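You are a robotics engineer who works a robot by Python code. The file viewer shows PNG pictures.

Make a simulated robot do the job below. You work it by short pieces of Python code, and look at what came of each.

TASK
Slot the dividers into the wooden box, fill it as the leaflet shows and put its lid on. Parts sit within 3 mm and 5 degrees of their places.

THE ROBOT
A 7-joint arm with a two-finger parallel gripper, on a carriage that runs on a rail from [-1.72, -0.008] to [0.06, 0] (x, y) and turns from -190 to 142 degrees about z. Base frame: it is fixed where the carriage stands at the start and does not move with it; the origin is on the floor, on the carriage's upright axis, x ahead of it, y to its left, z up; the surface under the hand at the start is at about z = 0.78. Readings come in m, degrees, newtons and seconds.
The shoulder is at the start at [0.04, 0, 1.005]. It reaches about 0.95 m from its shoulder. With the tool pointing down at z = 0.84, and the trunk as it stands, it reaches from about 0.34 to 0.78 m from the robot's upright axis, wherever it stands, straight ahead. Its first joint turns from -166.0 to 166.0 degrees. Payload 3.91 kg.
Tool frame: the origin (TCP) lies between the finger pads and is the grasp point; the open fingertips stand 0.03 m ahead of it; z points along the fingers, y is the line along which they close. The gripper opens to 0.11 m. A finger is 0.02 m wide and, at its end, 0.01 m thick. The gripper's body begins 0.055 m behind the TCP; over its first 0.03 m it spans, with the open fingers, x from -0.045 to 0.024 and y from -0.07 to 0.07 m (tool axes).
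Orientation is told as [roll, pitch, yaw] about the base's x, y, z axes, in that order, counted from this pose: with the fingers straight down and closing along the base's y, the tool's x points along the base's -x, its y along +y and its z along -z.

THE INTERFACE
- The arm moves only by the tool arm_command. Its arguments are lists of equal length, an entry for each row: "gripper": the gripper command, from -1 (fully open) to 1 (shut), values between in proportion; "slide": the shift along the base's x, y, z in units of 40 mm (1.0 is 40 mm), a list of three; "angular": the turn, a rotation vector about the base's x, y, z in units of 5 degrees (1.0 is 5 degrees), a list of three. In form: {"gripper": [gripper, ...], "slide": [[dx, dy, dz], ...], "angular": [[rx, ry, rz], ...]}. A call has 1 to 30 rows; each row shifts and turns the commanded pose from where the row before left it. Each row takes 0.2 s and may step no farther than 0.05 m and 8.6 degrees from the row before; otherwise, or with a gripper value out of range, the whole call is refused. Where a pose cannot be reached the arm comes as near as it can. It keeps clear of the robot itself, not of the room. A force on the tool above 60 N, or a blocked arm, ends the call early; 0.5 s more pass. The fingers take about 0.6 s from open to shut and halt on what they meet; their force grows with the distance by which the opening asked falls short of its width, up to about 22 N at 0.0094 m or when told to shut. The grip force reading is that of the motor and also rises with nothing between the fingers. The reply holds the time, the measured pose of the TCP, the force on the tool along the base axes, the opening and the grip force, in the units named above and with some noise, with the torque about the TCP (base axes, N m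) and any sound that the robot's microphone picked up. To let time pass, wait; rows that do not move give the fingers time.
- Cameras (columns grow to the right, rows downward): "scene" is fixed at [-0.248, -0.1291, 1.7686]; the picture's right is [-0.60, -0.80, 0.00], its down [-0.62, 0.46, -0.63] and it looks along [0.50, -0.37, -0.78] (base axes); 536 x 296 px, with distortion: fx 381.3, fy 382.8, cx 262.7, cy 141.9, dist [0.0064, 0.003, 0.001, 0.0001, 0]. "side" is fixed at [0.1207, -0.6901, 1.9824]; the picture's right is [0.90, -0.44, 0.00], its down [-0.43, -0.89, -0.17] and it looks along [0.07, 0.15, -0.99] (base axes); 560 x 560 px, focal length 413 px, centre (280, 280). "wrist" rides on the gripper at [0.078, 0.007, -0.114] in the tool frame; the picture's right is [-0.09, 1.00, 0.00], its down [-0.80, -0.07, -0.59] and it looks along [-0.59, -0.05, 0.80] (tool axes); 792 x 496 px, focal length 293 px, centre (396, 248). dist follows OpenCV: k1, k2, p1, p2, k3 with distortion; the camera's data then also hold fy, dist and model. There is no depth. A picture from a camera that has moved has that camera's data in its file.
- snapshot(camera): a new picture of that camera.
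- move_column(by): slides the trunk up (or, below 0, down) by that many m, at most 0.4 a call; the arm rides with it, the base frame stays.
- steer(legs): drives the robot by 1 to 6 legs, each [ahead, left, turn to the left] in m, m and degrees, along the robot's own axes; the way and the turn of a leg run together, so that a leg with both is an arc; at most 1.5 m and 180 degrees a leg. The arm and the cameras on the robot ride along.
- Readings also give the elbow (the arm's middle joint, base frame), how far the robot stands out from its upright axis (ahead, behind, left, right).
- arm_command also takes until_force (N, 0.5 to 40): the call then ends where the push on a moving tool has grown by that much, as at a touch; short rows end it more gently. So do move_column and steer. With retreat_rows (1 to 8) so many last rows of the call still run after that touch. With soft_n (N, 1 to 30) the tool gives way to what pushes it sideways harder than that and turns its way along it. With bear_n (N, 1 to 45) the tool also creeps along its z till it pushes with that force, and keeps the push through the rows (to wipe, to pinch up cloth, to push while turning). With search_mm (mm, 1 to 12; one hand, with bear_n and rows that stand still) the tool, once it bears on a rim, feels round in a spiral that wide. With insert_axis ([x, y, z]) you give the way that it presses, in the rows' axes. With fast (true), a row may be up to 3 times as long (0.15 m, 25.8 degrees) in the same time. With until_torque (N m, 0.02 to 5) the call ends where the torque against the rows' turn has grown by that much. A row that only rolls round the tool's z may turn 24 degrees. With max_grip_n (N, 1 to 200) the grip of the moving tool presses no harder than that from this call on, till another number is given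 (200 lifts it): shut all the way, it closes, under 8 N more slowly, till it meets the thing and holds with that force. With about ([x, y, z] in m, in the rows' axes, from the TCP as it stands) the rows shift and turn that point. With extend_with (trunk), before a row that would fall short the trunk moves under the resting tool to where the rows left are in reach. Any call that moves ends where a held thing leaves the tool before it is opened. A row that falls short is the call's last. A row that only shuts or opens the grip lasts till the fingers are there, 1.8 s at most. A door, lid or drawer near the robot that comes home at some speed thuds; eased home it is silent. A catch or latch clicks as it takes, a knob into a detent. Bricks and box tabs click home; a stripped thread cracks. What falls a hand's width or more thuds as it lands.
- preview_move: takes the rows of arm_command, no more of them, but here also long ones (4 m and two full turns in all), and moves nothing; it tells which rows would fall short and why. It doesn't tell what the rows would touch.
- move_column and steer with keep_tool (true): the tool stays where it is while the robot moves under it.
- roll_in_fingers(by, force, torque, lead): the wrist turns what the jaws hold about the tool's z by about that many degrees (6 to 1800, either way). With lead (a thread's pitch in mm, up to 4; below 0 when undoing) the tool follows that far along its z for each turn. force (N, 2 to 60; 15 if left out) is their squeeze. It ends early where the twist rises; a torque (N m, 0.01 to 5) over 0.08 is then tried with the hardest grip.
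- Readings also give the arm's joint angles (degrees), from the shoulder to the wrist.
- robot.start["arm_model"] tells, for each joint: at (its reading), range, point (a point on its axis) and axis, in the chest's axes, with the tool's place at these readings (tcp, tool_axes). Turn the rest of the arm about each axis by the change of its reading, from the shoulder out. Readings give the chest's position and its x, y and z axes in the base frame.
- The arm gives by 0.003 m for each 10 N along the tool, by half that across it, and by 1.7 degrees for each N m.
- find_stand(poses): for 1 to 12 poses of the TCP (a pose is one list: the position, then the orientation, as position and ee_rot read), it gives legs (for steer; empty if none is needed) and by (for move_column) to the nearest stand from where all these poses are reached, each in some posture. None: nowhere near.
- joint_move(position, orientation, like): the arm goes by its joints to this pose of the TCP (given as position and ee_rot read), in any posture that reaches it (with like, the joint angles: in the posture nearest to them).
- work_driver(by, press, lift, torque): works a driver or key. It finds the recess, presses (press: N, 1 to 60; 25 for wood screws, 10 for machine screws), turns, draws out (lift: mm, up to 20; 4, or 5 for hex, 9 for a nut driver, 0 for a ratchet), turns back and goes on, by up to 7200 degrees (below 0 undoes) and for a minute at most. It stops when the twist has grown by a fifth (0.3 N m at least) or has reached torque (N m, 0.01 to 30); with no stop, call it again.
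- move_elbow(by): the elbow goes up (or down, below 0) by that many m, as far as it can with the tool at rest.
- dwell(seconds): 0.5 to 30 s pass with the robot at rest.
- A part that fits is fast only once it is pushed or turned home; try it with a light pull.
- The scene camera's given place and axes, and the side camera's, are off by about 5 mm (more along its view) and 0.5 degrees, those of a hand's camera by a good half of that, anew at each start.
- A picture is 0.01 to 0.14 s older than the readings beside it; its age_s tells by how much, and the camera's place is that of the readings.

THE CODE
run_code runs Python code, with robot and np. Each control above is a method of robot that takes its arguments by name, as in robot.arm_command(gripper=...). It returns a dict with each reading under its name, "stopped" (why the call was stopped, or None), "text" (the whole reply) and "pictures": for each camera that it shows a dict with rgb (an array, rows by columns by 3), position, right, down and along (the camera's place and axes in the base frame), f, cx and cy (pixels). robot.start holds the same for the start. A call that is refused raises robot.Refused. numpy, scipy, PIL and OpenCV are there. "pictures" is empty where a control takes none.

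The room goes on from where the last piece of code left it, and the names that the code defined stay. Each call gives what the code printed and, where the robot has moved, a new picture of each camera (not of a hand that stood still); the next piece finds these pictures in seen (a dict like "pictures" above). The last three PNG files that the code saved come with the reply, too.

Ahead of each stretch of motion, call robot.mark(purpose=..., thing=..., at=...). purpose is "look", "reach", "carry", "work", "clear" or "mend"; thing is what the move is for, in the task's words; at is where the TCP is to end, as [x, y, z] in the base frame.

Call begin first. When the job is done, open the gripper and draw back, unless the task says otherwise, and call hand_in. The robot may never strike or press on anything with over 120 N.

Request:
begin()

```text
The code runs in /workdir/runs/start0.
clock: 0.0
position: [-0.3128, -0.4197, 1.0454]
ee_rot: [0.0, 0.0, 0.0]
ft_force: [0.1, -0.9, -0.6]
wrist_torque: [-0.01, 0.0, 0.02]
finger_gap: 0.1101
grasp_force: 0.2
joint angles: [130.4, 25.2, 0.5, 84.0, -0.2, 70.9, -129.8]
elbow: [-0.0845, -0.148, 1.3332]
trunk travel left (down, up): [-0.45, 0.14]
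robot x, y, heading: [-0.0005, -0.0014, 0.2]
stands out: [0.27, 1.931, 0.22, 0.49]
chest position: [0.0001, 0.0004, 1.0051]
chest axes: [[1.0, 0.0, 0.0], [0.0, 1.0, 0.0], [0.0, 0.0, 1.0]]
at 0 s; pictures: scene, wrist, side
```

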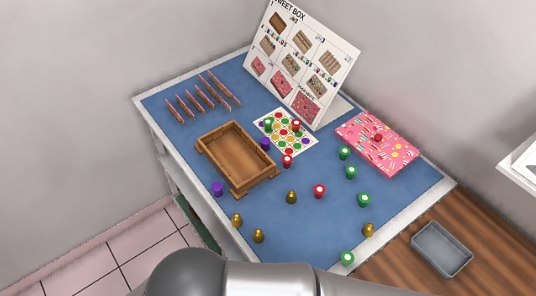

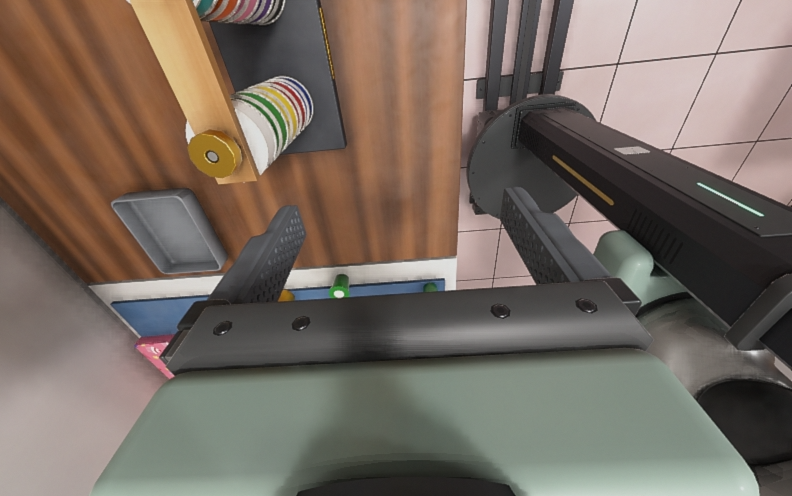

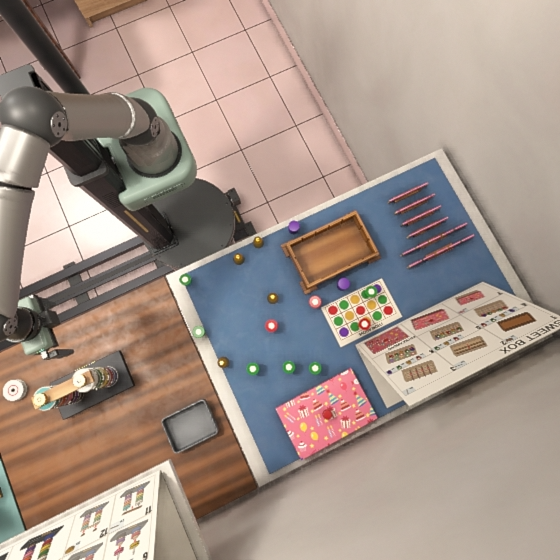

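```python
import cv2, json
from PIL import Image
S=robot.start
print(S.keys())
print(S['text'])
print(S['arm_model'])
for k,p in S['pictures'].items():
    print(k,{a:b for a,b in p.items() if a!='rgb'})
def crop(rgb,x0,y0,x1,y1,s,name):
    im=Image.fromarray(rgb[y0:y1,x0:x1]).resize((int((x1-x0)*s),int((y1-y0)*s)),Image.BICUBIC); im.save(name)
crop(S['pictures']['scene']['rgb'],130,0,470,296,4,'a.png')
crop(S['pictures']['side']['rgb'],160,140,560,490,4,'b.png')
```

```text
dict_keys(['stopped', 'text', 'clock', 'position', 'ee_rot', 'ft_force', 'wrist_torque', 'finger_gap', 'grasp_force', 'joint angles', 'elbow', 'trunk travel left (down, up)', 'robot x, y, heading', 'stands out', 'chest position', 'chest axes', 'pictures', 'arm_model'])
clock: 0.0
position: [-0.3128, -0.4197, 1.0454]
ee_rot: [0.0, 0.0, 0.0]
ft_force: [0.1, -0.9, -0.6]
wrist_torque: [-0.01, 0.0, 0.02]
finger_gap: 0.1101
grasp_force: 0.2
joint angles: [130.4, 25.2, 0.5, 84.0, -0.2, 70.9, -129.8]
elbow: [-0.0845, -0.148, 1.3332]
trunk travel left (down, up): [-0.45, 0.14]
robot x, y, heading: [-0.0005, -0.0014, 0.2]
stands out: [0.27, 1.931, 0.22, 0.49]
chest position: [0.0001, 0.0004, 1.0051]
chest axes: [[1.0, 0.0, 0.0], [0.0, 1.0, 0.0], [0.0, 0.0, 1.0]]
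{'at': [130.36, 25.18, 0.53, 83.95, -0.2, 70.86, -129.84], 'range': [[-164.0, 164.0], [-84.0, 118.0], [-147.0, 147.0], [2.0, 147.0], [-164.0, 164.0], [-115.0, 115.0], [-172.0, 172.0]], 'point': [[0.04, 0.0, -0.16], [0.04, 0.0, 0.0], [0.0086, -0.037, 0.1032], [-0.0866, -0.1495, 0.3278], [-0.1643, -0.2425, 0.3258], [-0.3124, -0.4202, 0.2456], [-0.3124, -0.4202, 0.1756]], 'axis': [[0.0, 0.0, -1.0], [0.762, -0.6476, 0.0], [-0.2755, -0.3242, 0.905], [0.7673, -0.6412, 0.0039], [-0.6048, -0.7258, -0.3277], [0.7681, -0.6403, 0.0005], [0.0003, -0.0005, -1.0]], 'slides': [False, False, False, False, False, False, False], 'tcp': [-0.3123, -0.4203, 0.0406], 'tool_axes': [[-1.0, -0.0005, -0.0003], [-0.0005, 1.0, -0.0005], [0.0003, -0.0005, -1.0]]}
scene {'position': array([-0.248 , -0.1291,  1.7686]), 'right': array([-0.596, -0.803,  0.   ]), 'down': array([-0.6244,  0.4635, -0.6287]), 'along': array([ 0.5048, -0.3747, -0.7777]), 'f': 381.3, 'cx': 262.7, 'cy': 141.9, 'fy': 382.8, 'dist': array([0.0064, 0.003 , 0.001 , 0.0001, 0.    ]), 'model': 'radial', 'age_s': 0.053}
wrist {'position': array([-0.3906, -0.4136,  1.1593]), 'right': array([ 8.770e-02,  9.962e-01, -2.000e-04]), 'down': array([ 0.7997, -0.0703,  0.5962]), 'along': array([ 0.5938, -0.0524, -0.8029]), 'f': 293.3, 'cx': 396.0, 'cy': 248.0, 'age_s': 0.037}
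side {'position': array([ 0.1207, -0.6901,  1.9824]), 'right': array([ 0.9003, -0.4353,  0.    ]), 'down': array([-0.4289, -0.8869, -0.1715]), 'along': array([ 0.0747,  0.1544, -0.9852]), 'f': 413.0, 'cx': 280.0, 'cy': 280.0, 'age_s': 0.052}
at 0 s; pictures: a.png, b.png
```

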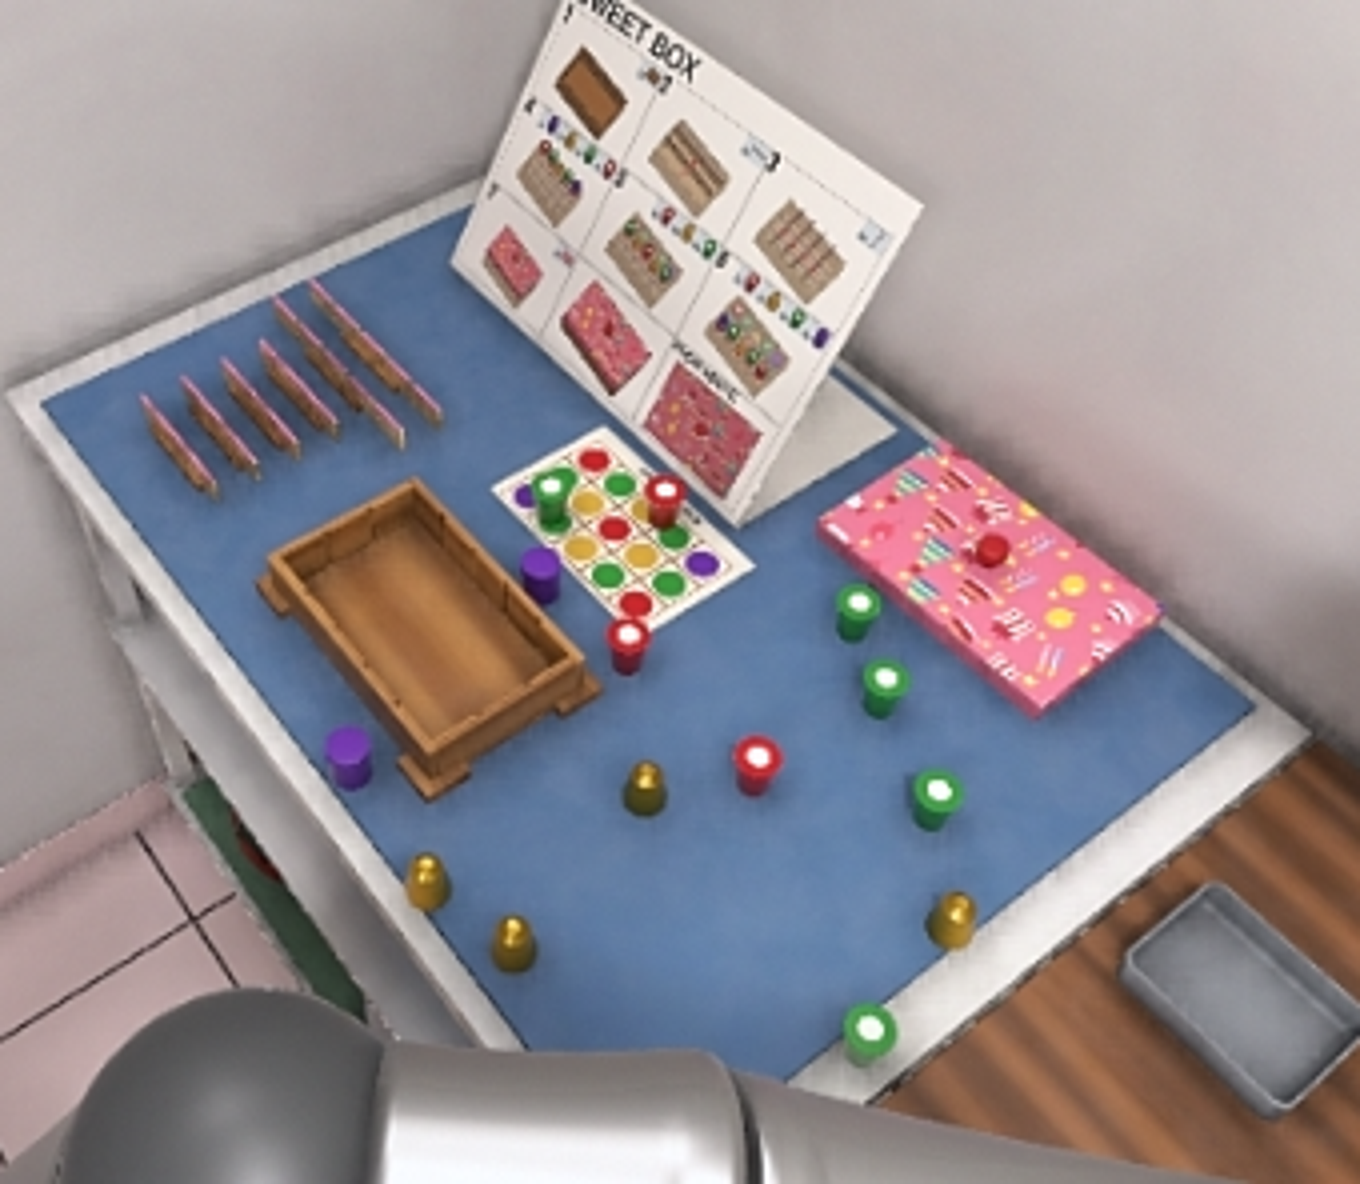

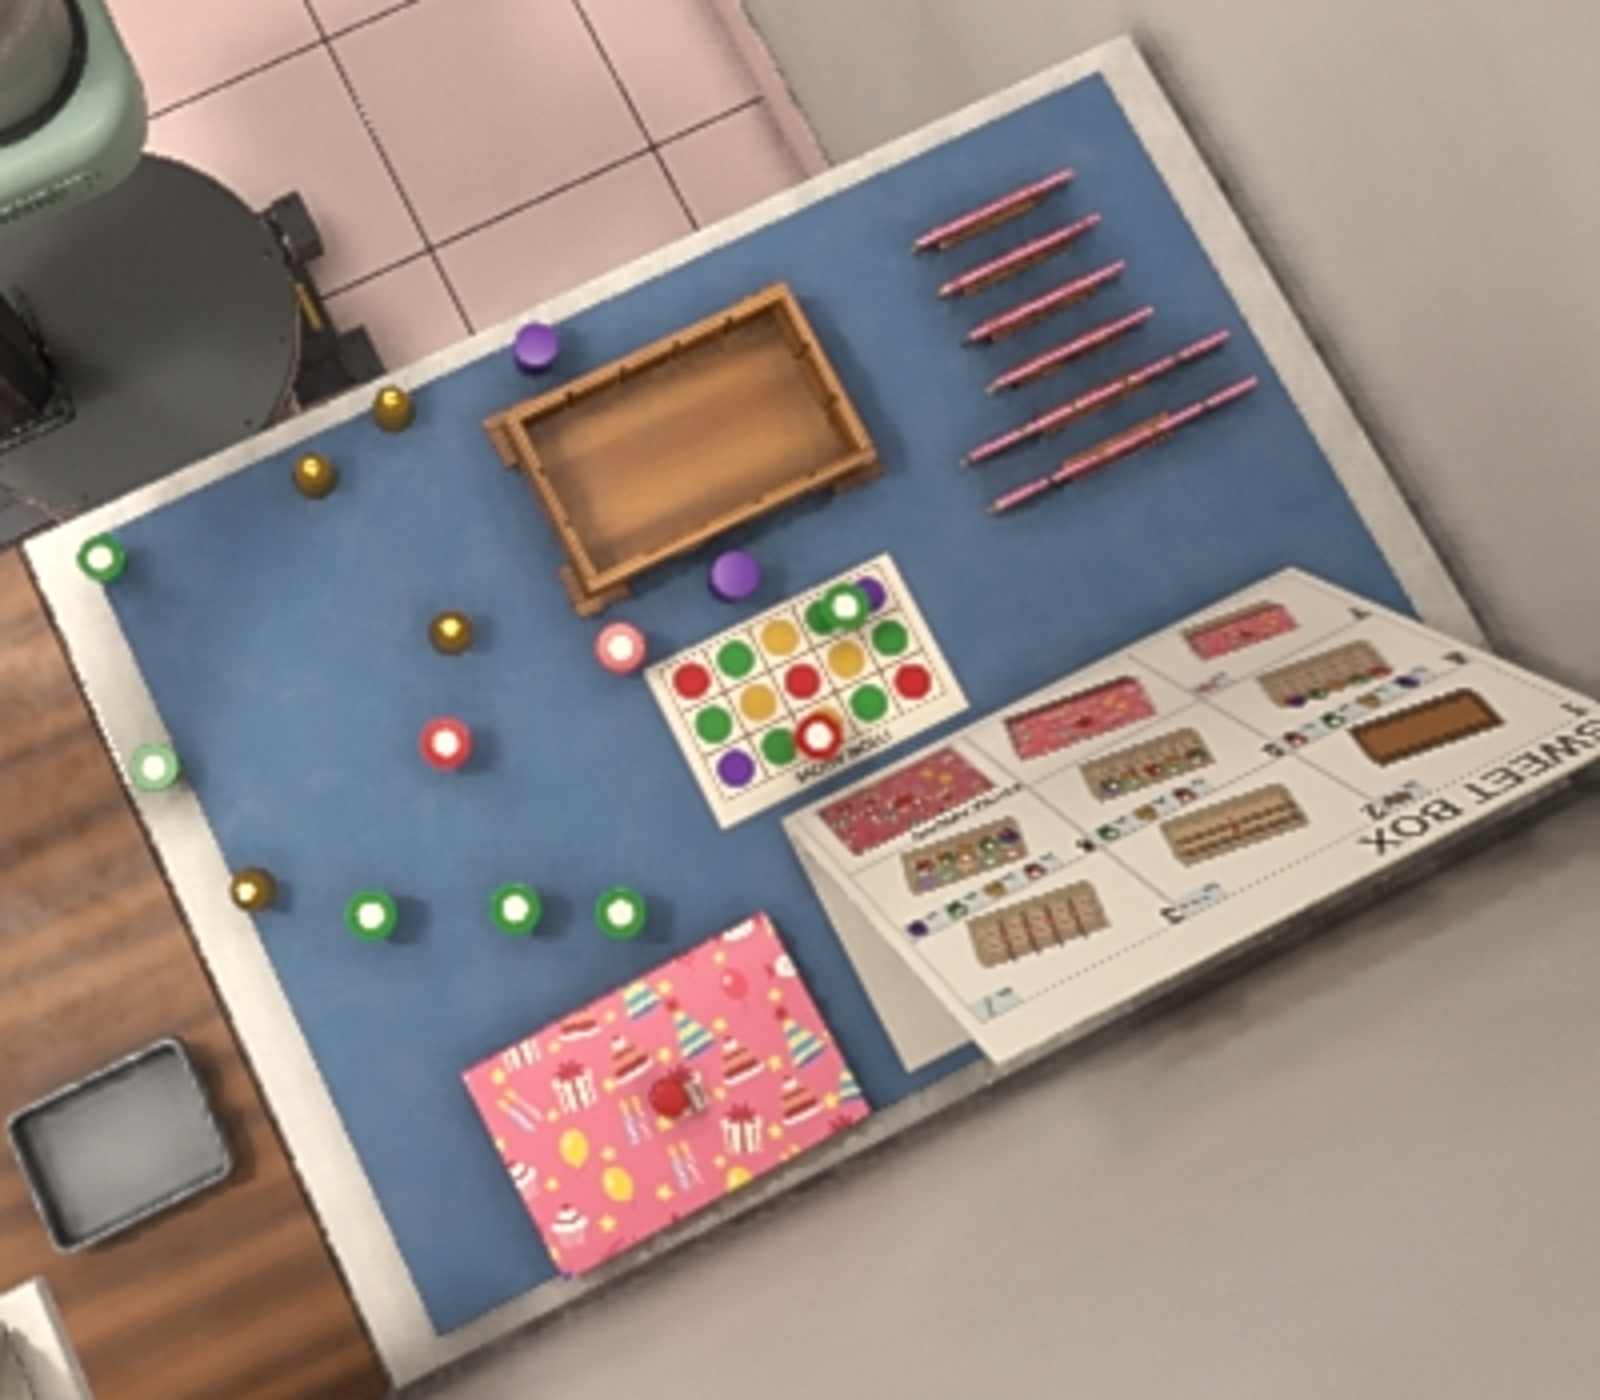

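```python
import time
def avg(cam,n=8):
    acc=None
    for i in range(n):
        r=robot.snapshot(camera=cam); p=r['pictures'][cam]
        acc=p['rgb'].astype(float) if acc is None else acc+p['rgb']
    q=dict(p); q['rgb']=np.clip(acc/n+.5,0,255).astype(np.uint8); return q
SC0=avg('scene',12); SD0=avg('side',12)
def crop(rgb,x0,y0,x1,y1,s,name,grid=0):
    im=cv2.resize(rgb[y0:y1,x0:x1],None,fx=s,fy=s,interpolation=cv2.INTER_CUBIC)
    if grid:
        im=im.copy()
        for x in range((x0//grid+1)*grid,x1,grid):
            X=int((x-x0+.5)*s); cv2.line(im,(X,0),(X,8),(255,255,0),1); cv2.putText(im,str(x),(X-12,20),0,.4,(255,255,0),1)
        for y in range((y0//grid+1)*grid,y1,grid):
            Y=int((y-y0+.5)*s); cv2.line(im,(0,Y),(8,Y),(255,255,0),1); cv2.putText(im,str(y),(10,Y+4),0,.4,(255,255,0),1)
    Image.fromarray(im).save(name)
crop(SC0['rgb'],235,0,370,135,9,'a.png')
crop(SC0['rgb'],155,60,295,205,9,'b.png',10)
crop(SD0['rgb'],270,170,490,300,7,'c.png',10)
print(robot.snapshot(camera='side')['text'])
```

```text
taken
at 0 s; pictures: a.png, b.png, c.png
```

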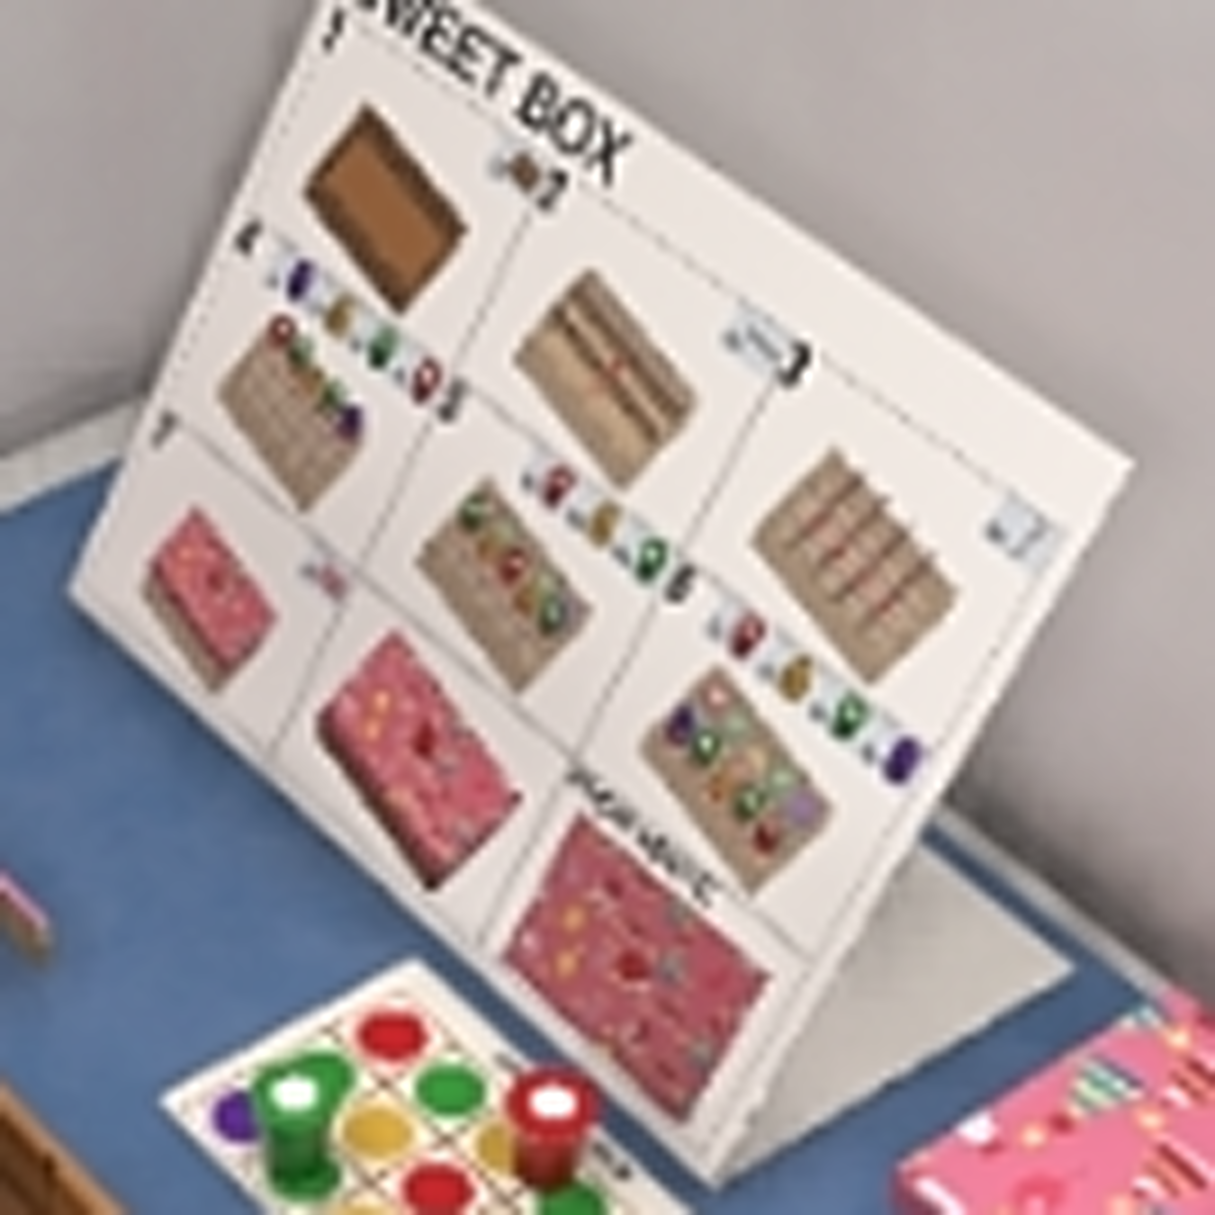

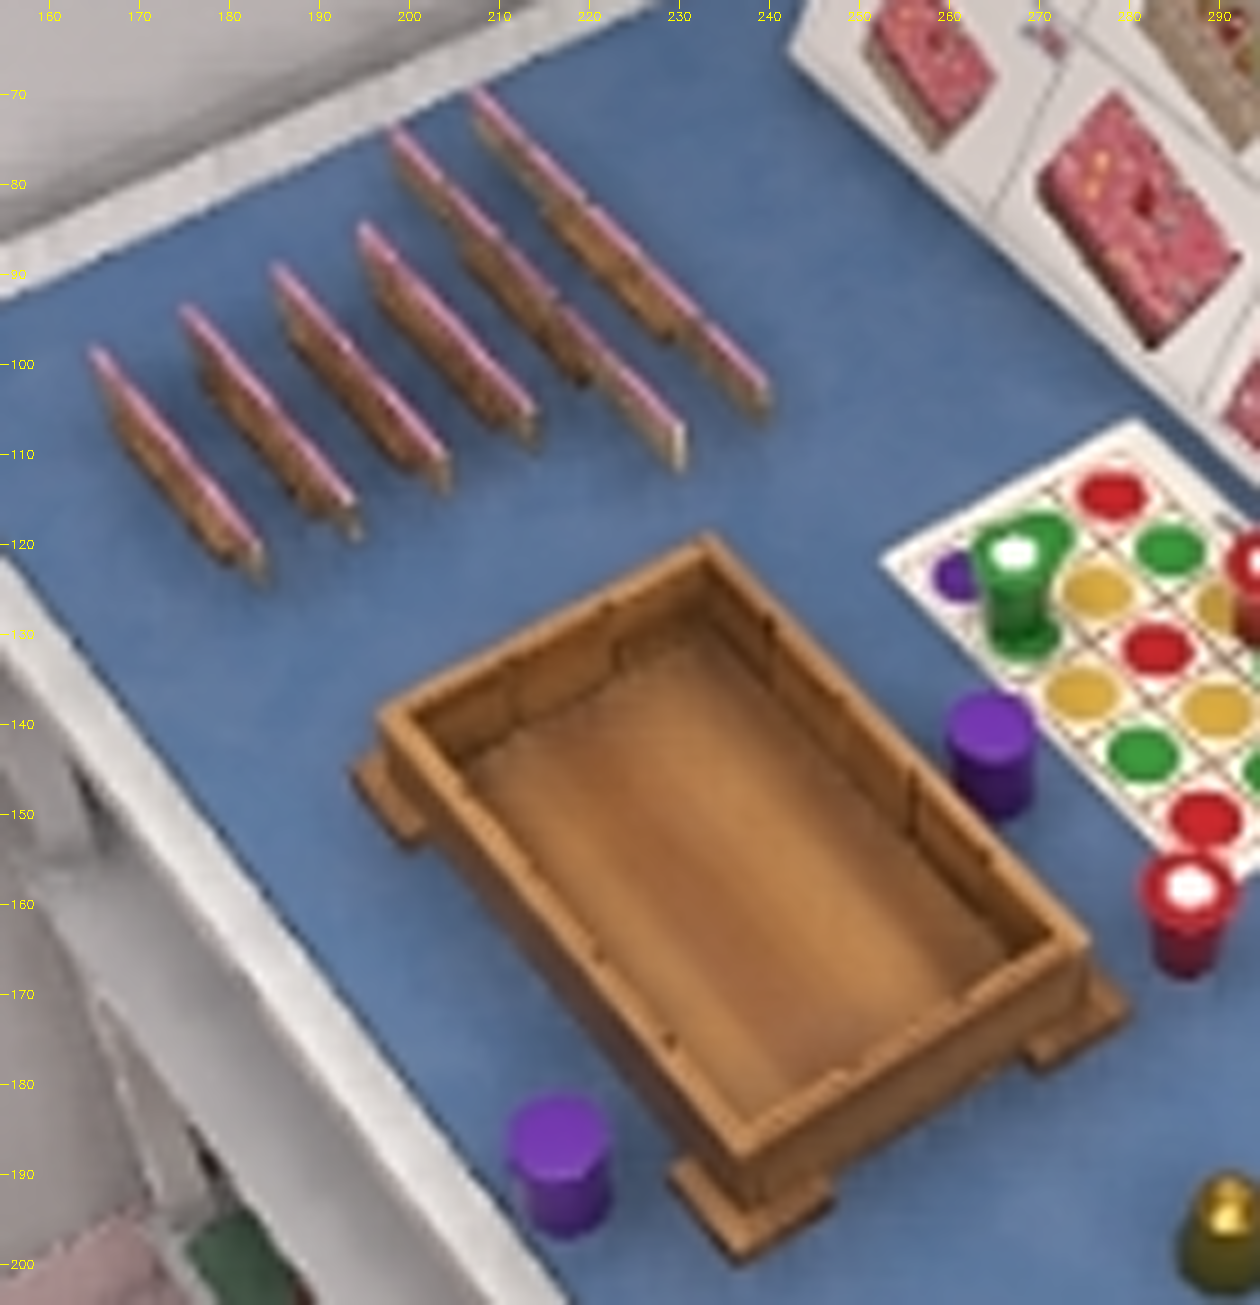

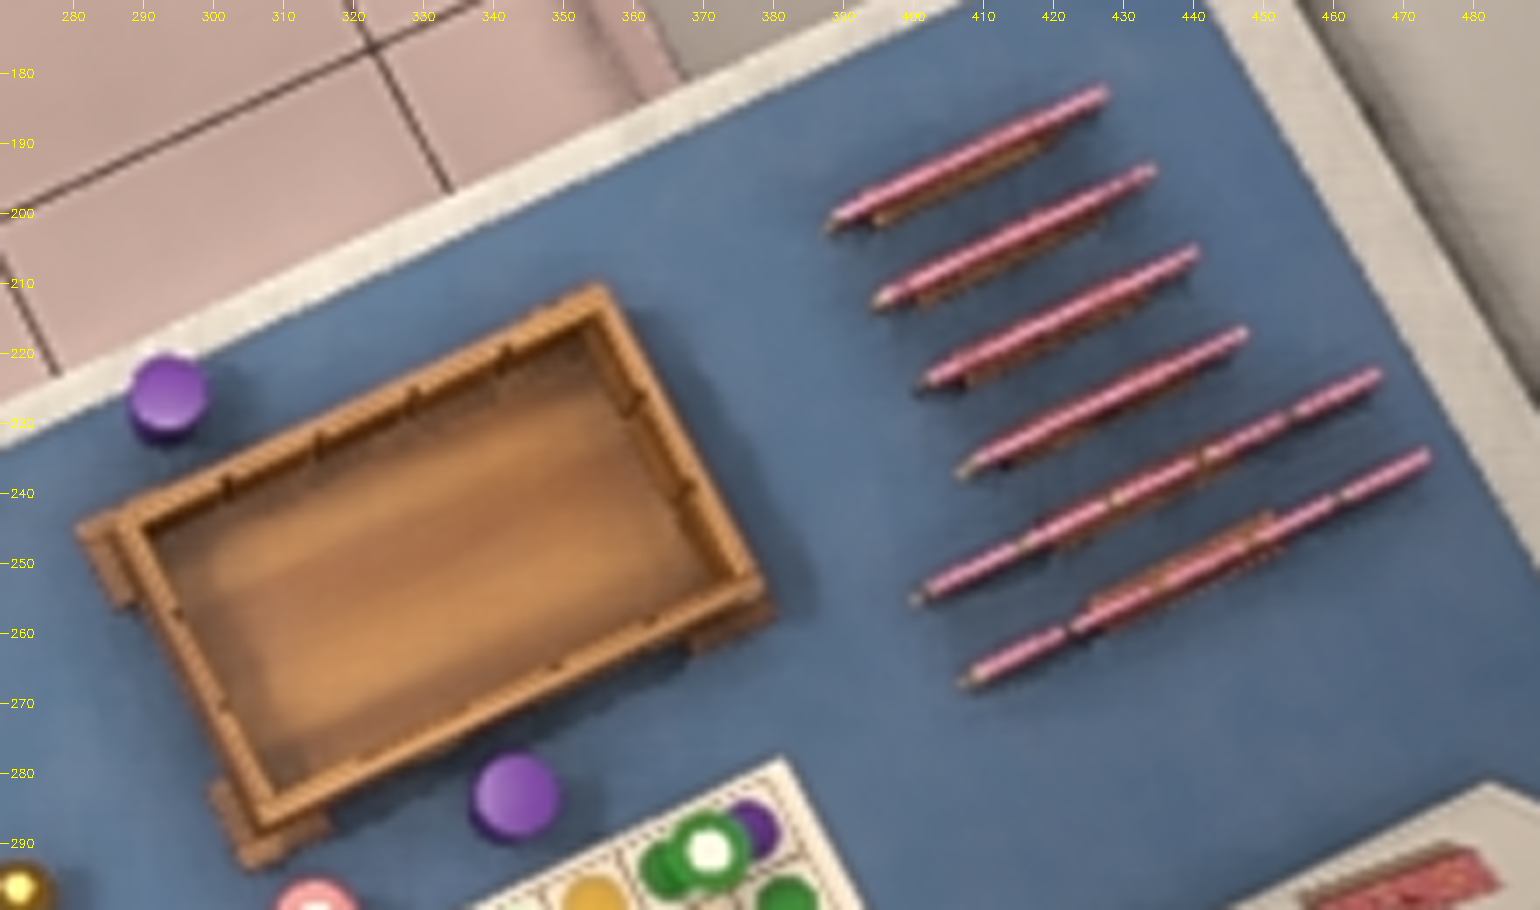

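```python
from scipy.spatial.transform import Rotation as Rot
from scipy.optimize import least_squares
def camK(p):
    K=np.array([[p['f'],0,p['cx']],[0,p.get('fy',p['f']),p['cy']],[0,0,1.]])
    d=np.array(p.get('dist',np.zeros(5)),float)
    R=np.array([p['right'],p['down'],p['along']],float)
    U,_,Vt=np.linalg.svd(R); R=U@Vt
    return K,d,R,np.array(p['position'],float)
def proj(p,X):
    K,d,R,c=camK(p); X=np.asarray(X,float); sh=X.shape[:-1]
    Y=(X.reshape(-1,3)-c)@R.T
    x=Y[:,0]/Y[:,2]; y=Y[:,1]/Y[:,2]; r2=x*x+y*y
    k=1+d[0]*r2+d[1]*r2**2+d[4]*r2**3
    xd=x*k+2*d[2]*x*y+d[3]*(r2+2*x*x); yd=y*k+d[2]*(r2+2*y*y)+2*d[3]*x*y
    return np.stack([K[0,0]*xd+K[0,2],K[1,1]*yd+K[1,2]],-1).reshape(sh+(2,))
def ray(p,uv):
    K,d,R,c=camK(p)
    n=cv2.undistortPoints(np.array(uv,float).reshape(1,1,2),K,d).ravel()
    v=R.T@np.array([n[0],n[1],1]); return c,v/np.linalg.norm(v)
def onz(p,uv,z):
    c,v=ray(p,uv); return c+v*(z-c[2])/v[2]
def tri(obs):
    A=np.zeros((3,3)); b=np.zeros(3); rs=[]
    for p,uv in obs:
        c,v=ray(p,uv); M=np.eye(3)-np.outer(v,v); A+=M; b+=M@c; rs.append((c,M))
    X=np.linalg.solve(A,b); return X,[np.linalg.norm(M@(X-c)) for c,M in rs]
np.set_printoptions(precision=4,suppress=True,linewidth=150)
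def sc(x,y): return (155+x/9-.5,60+y/9-.5)
def sd(x,y): return (270+x/7-.5,170+y/7-.5)
pairs={'box A':((383,712),(602,284)),'box B':((710,535),(766,588)),'box C':((1090,938),(264,828)),'box D':((745,1157),(113,518)),
'foot C':((1130,1010),(247,868)),'foot D':((740,1250),(76,527)),
'card':((882,560),(782,757)),'s1 far':((95,347),(1107,92)),'s1 near':((258,550),(835,216)),'L2 far':((476,88),(1430,455)),'L2 near':((765,392),(972,677)),'L1 near':((680,428),(925,592)),'L1 far':((394,126),(1382,373)),
'purple':((557,1137),(168,392)),'purple2':((990,727),(517,793)),'leaf':((790,50),(1490,782))}
for k,(a,b) in pairs.items(): print(k,*tri([(SC0,sc(*a)),(SD0,sd(*b))]))
def ortho(p,z,x0,x1,y0,y1,res=0.0005,name=None,grid=0.05):
    xs=np.arange(x0,x1,res); ys=np.arange(y1,y0,-res)
    X,Y=np.meshgrid(xs,ys); P=np.stack([X,Y,np.full_like(X,z)],-1)
    uv=proj(p,P).astype(np.float32)
    im=cv2.remap(p['rgb'],uv[...,0],uv[...,1],cv2.INTER_CUBIC)
    raw=im.copy()
    if name:
        for x in np.arange(np.ceil(x0/grid)*grid,x1,grid):
            u=int(round((x-x0)/res)); cv2.line(im,(u,0),(u,10),(255,255,0),1); cv2.putText(im,'%.3f'%x,(u-18,22),0,.4,(255,255,0),1)
        for y in np.arange(np.ceil(y0/grid)*grid,y1,grid):
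            v=int(round((y1-y)/res)); cv2.line(im,(0,v),(10,v),(255,255,0),1); cv2.putText(im,'%.3f'%y,(12,v+4),0,.4,(255,255,0),1)
        Image.fromarray(im).save(name)
    return raw
ortho(SD0,0.79,-0.1,0.9,-0.95,-0.2,0.0007,'a.png')
ortho(SC0,0.79,-0.1,0.9,-0.95,-0.2,0.0007,'b.png');
```

```text
box A [ 0.495  -0.4201  0.8331] [np.float64(0.0006604771606199375), np.float64(0.0006604771606200967)]
box B [ 0.4981 -0.5626  0.8284] [np.float64(0.00111547581507192), np.float64(0.0011154758150718608)]
box C [ 0.2684 -0.5624  0.8312] [np.float64(0.0012410849925045485), np.float64(0.0012410849925044796)]
box D [ 0.2688 -0.4208  0.8296] [np.float64(0.0004434917496842886), np.float64(0.0004434917496844326)]
foot C [ 0.258  -0.5712  0.7942] [np.float64(0.00026600245563424105), np.float64(0.0002660024556343999)]
foot D [ 0.2575 -0.4098  0.798 ] [np.float64(7.783655724541097e-05), np.float64(7.78365572452705e-05)]
card [ 0.4817 -0.6263  0.788 ] [np.float64(0.0004356875138914117), np.float64(0.0004356875138915602)]
s1 far [ 0.7389 -0.4313  0.8115] [np.float64(0.0016645520600388328), np.float64(0.001664552060038745)]
s1 near [ 0.607  -0.4301  0.811 ] [np.float64(0.0010181346919625226), np.float64(0.0010181346919625378)]
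L2 far [ 0.78   -0.6315  0.8139] [np.float64(0.0011334804704964444), np.float64(0.0011334804704965114)]
L2 near [ 0.5636 -0.631   0.8087] [np.float64(0.001175285860109051), np.float64(0.001175285860109095)]
L1 near [ 0.5617 -0.5909  0.8145] [np.float64(0.0016934993820006189), np.float64(0.0016934993820005516)]
L1 far [ 0.7803 -0.5918  0.8133] [np.float64(0.001212888603774293), np.float64(0.0012128886037744472)]
purple [ 0.3151 -0.3793  0.821 ] [np.float64(0.0006792546900762084), np.float64(0.0006792546900763237)]
purple2 [ 0.3679 -0.5939  0.8223] [np.float64(0.00037304281723570524), np.float64(0.0003730428172359564)]
leaf [ 0.7408 -0.7639  0.7954] [np.float64(0.00047779625011488497), np.float64(0.00047779625011482854)]
at 0 s; pictures: a.png, b.png
```

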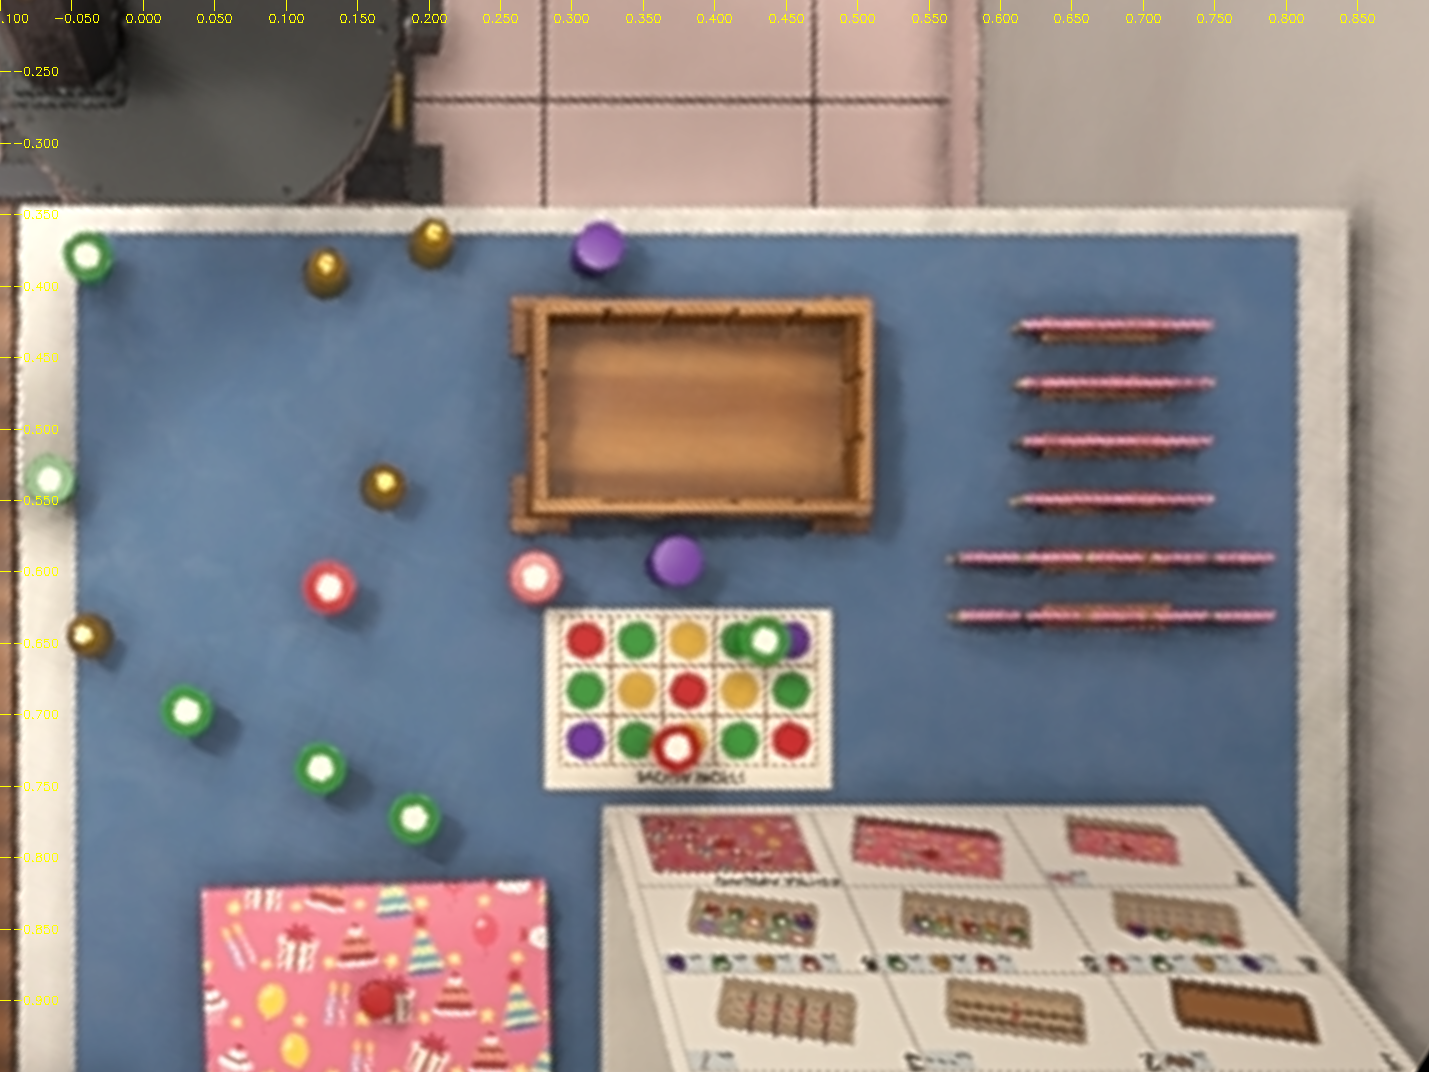

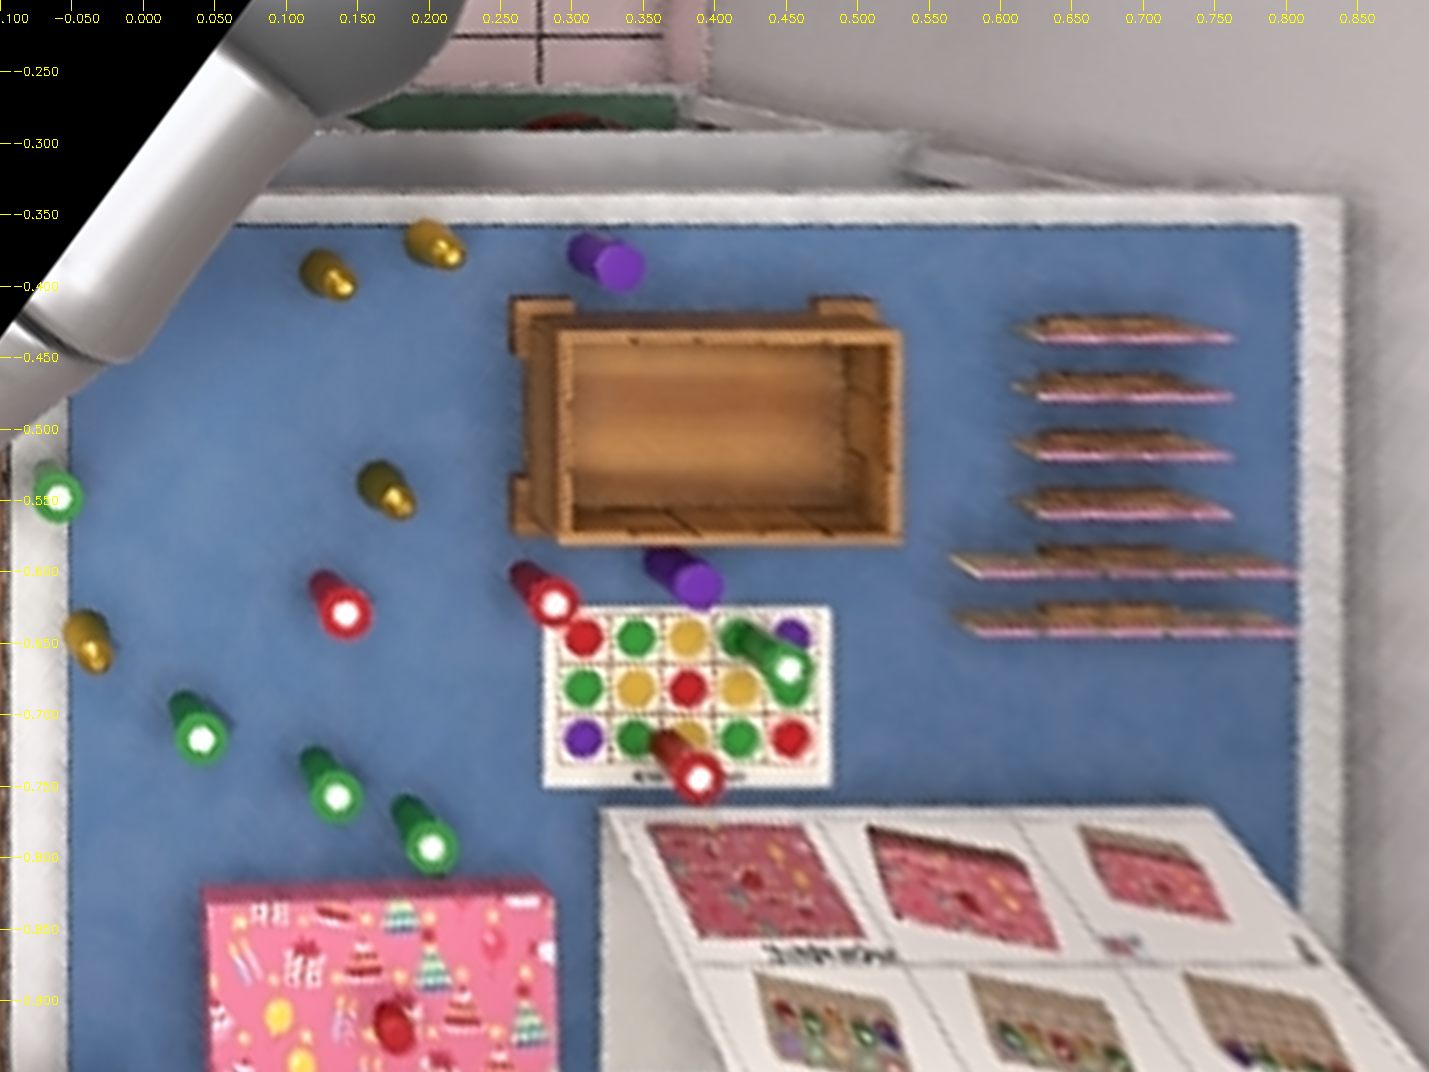

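```python
# leaflet plane
def sca(x,y): return (235+x/9-.5,y/9-.5)
def sdb(x,y): return (160+x/4-.5,140+y/4-.5)
BL=tri([(SC0,sca(68,595)),(SD0,sdb(1292,567))])[0]
BR=tri([(SC0,sca(716,1190)),(SD0,sdb(783,820))])[0]
TR=tri([(SC0,sca(1135,463)),(SD0,sdb(1000,1068))])[0]
print(BL,BR,TR)
def planeview(p,O,U,V,W,H):
    a,b=np.meshgrid(np.linspace(0,1,W),np.linspace(1,0,H))
    P=O+a[...,None]*U+b[...,None]*V
    uv=proj(p,P).astype(np.float32)
    return cv2.remap(p['rgb'],uv[...,0],uv[...,1],cv2.INTER_CUBIC)
Image.fromarray(planeview(SC0,BL,BR-BL,TR-BR,1300,1000)).save('a.png')
crop(SC0['rgb'],325,100,430,185,10,'b.png',10)
crop(SD0['rgb'],265,360,390,470,9,'c.png',10)
print(onz(SD0,(237,208),0.03),onz(SD0,(180,235),0.05))
for pose in ([0.672,-0.631,0.83,0,0,0],[0.672,-0.591,0.83,0,0,0],[0.672,-0.55,0.83,0,0,0],[0.672,-0.47,0.83,0,0,0],[0.165,-0.9,0.85,0,0,-90],[0.19,-0.77,0.85,0,0,-90],[0.37,-0.72,0.85,0,0,-90]):
    r=robot.find_stand(poses=[pose]); print(pose,r['text'] if r else r)
```

```text
[ 0.7436 -0.7645  0.7904] [ 0.3218 -0.766   0.7885] [ 0.3231 -0.9178  1.0514]
[0.2346 0.0341 0.03  ] [-0.0724  0.0226  0.05  ]
[0.672, -0.631, 0.83, 0, 0, 0] legs: None
by: None
[0.672, -0.591, 0.83, 0, 0, 0] legs: None
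by: None
[0.672, -0.55, 0.83, 0, 0, 0] legs: None
by: None
[0.672, -0.47, 0.83, 0, 0, 0] legs: None
by: None
[0.165, -0.9, 0.85, 0, 0, -90] legs: None
by: None
[0.19, -0.77, 0.85, 0, 0, -90] legs: None
by: None
[0.37, -0.72, 0.85, 0, 0, -90] legs: None
by: None
at 0 s; pictures: scene, wrist, side, a.png, b.png, c.png
```

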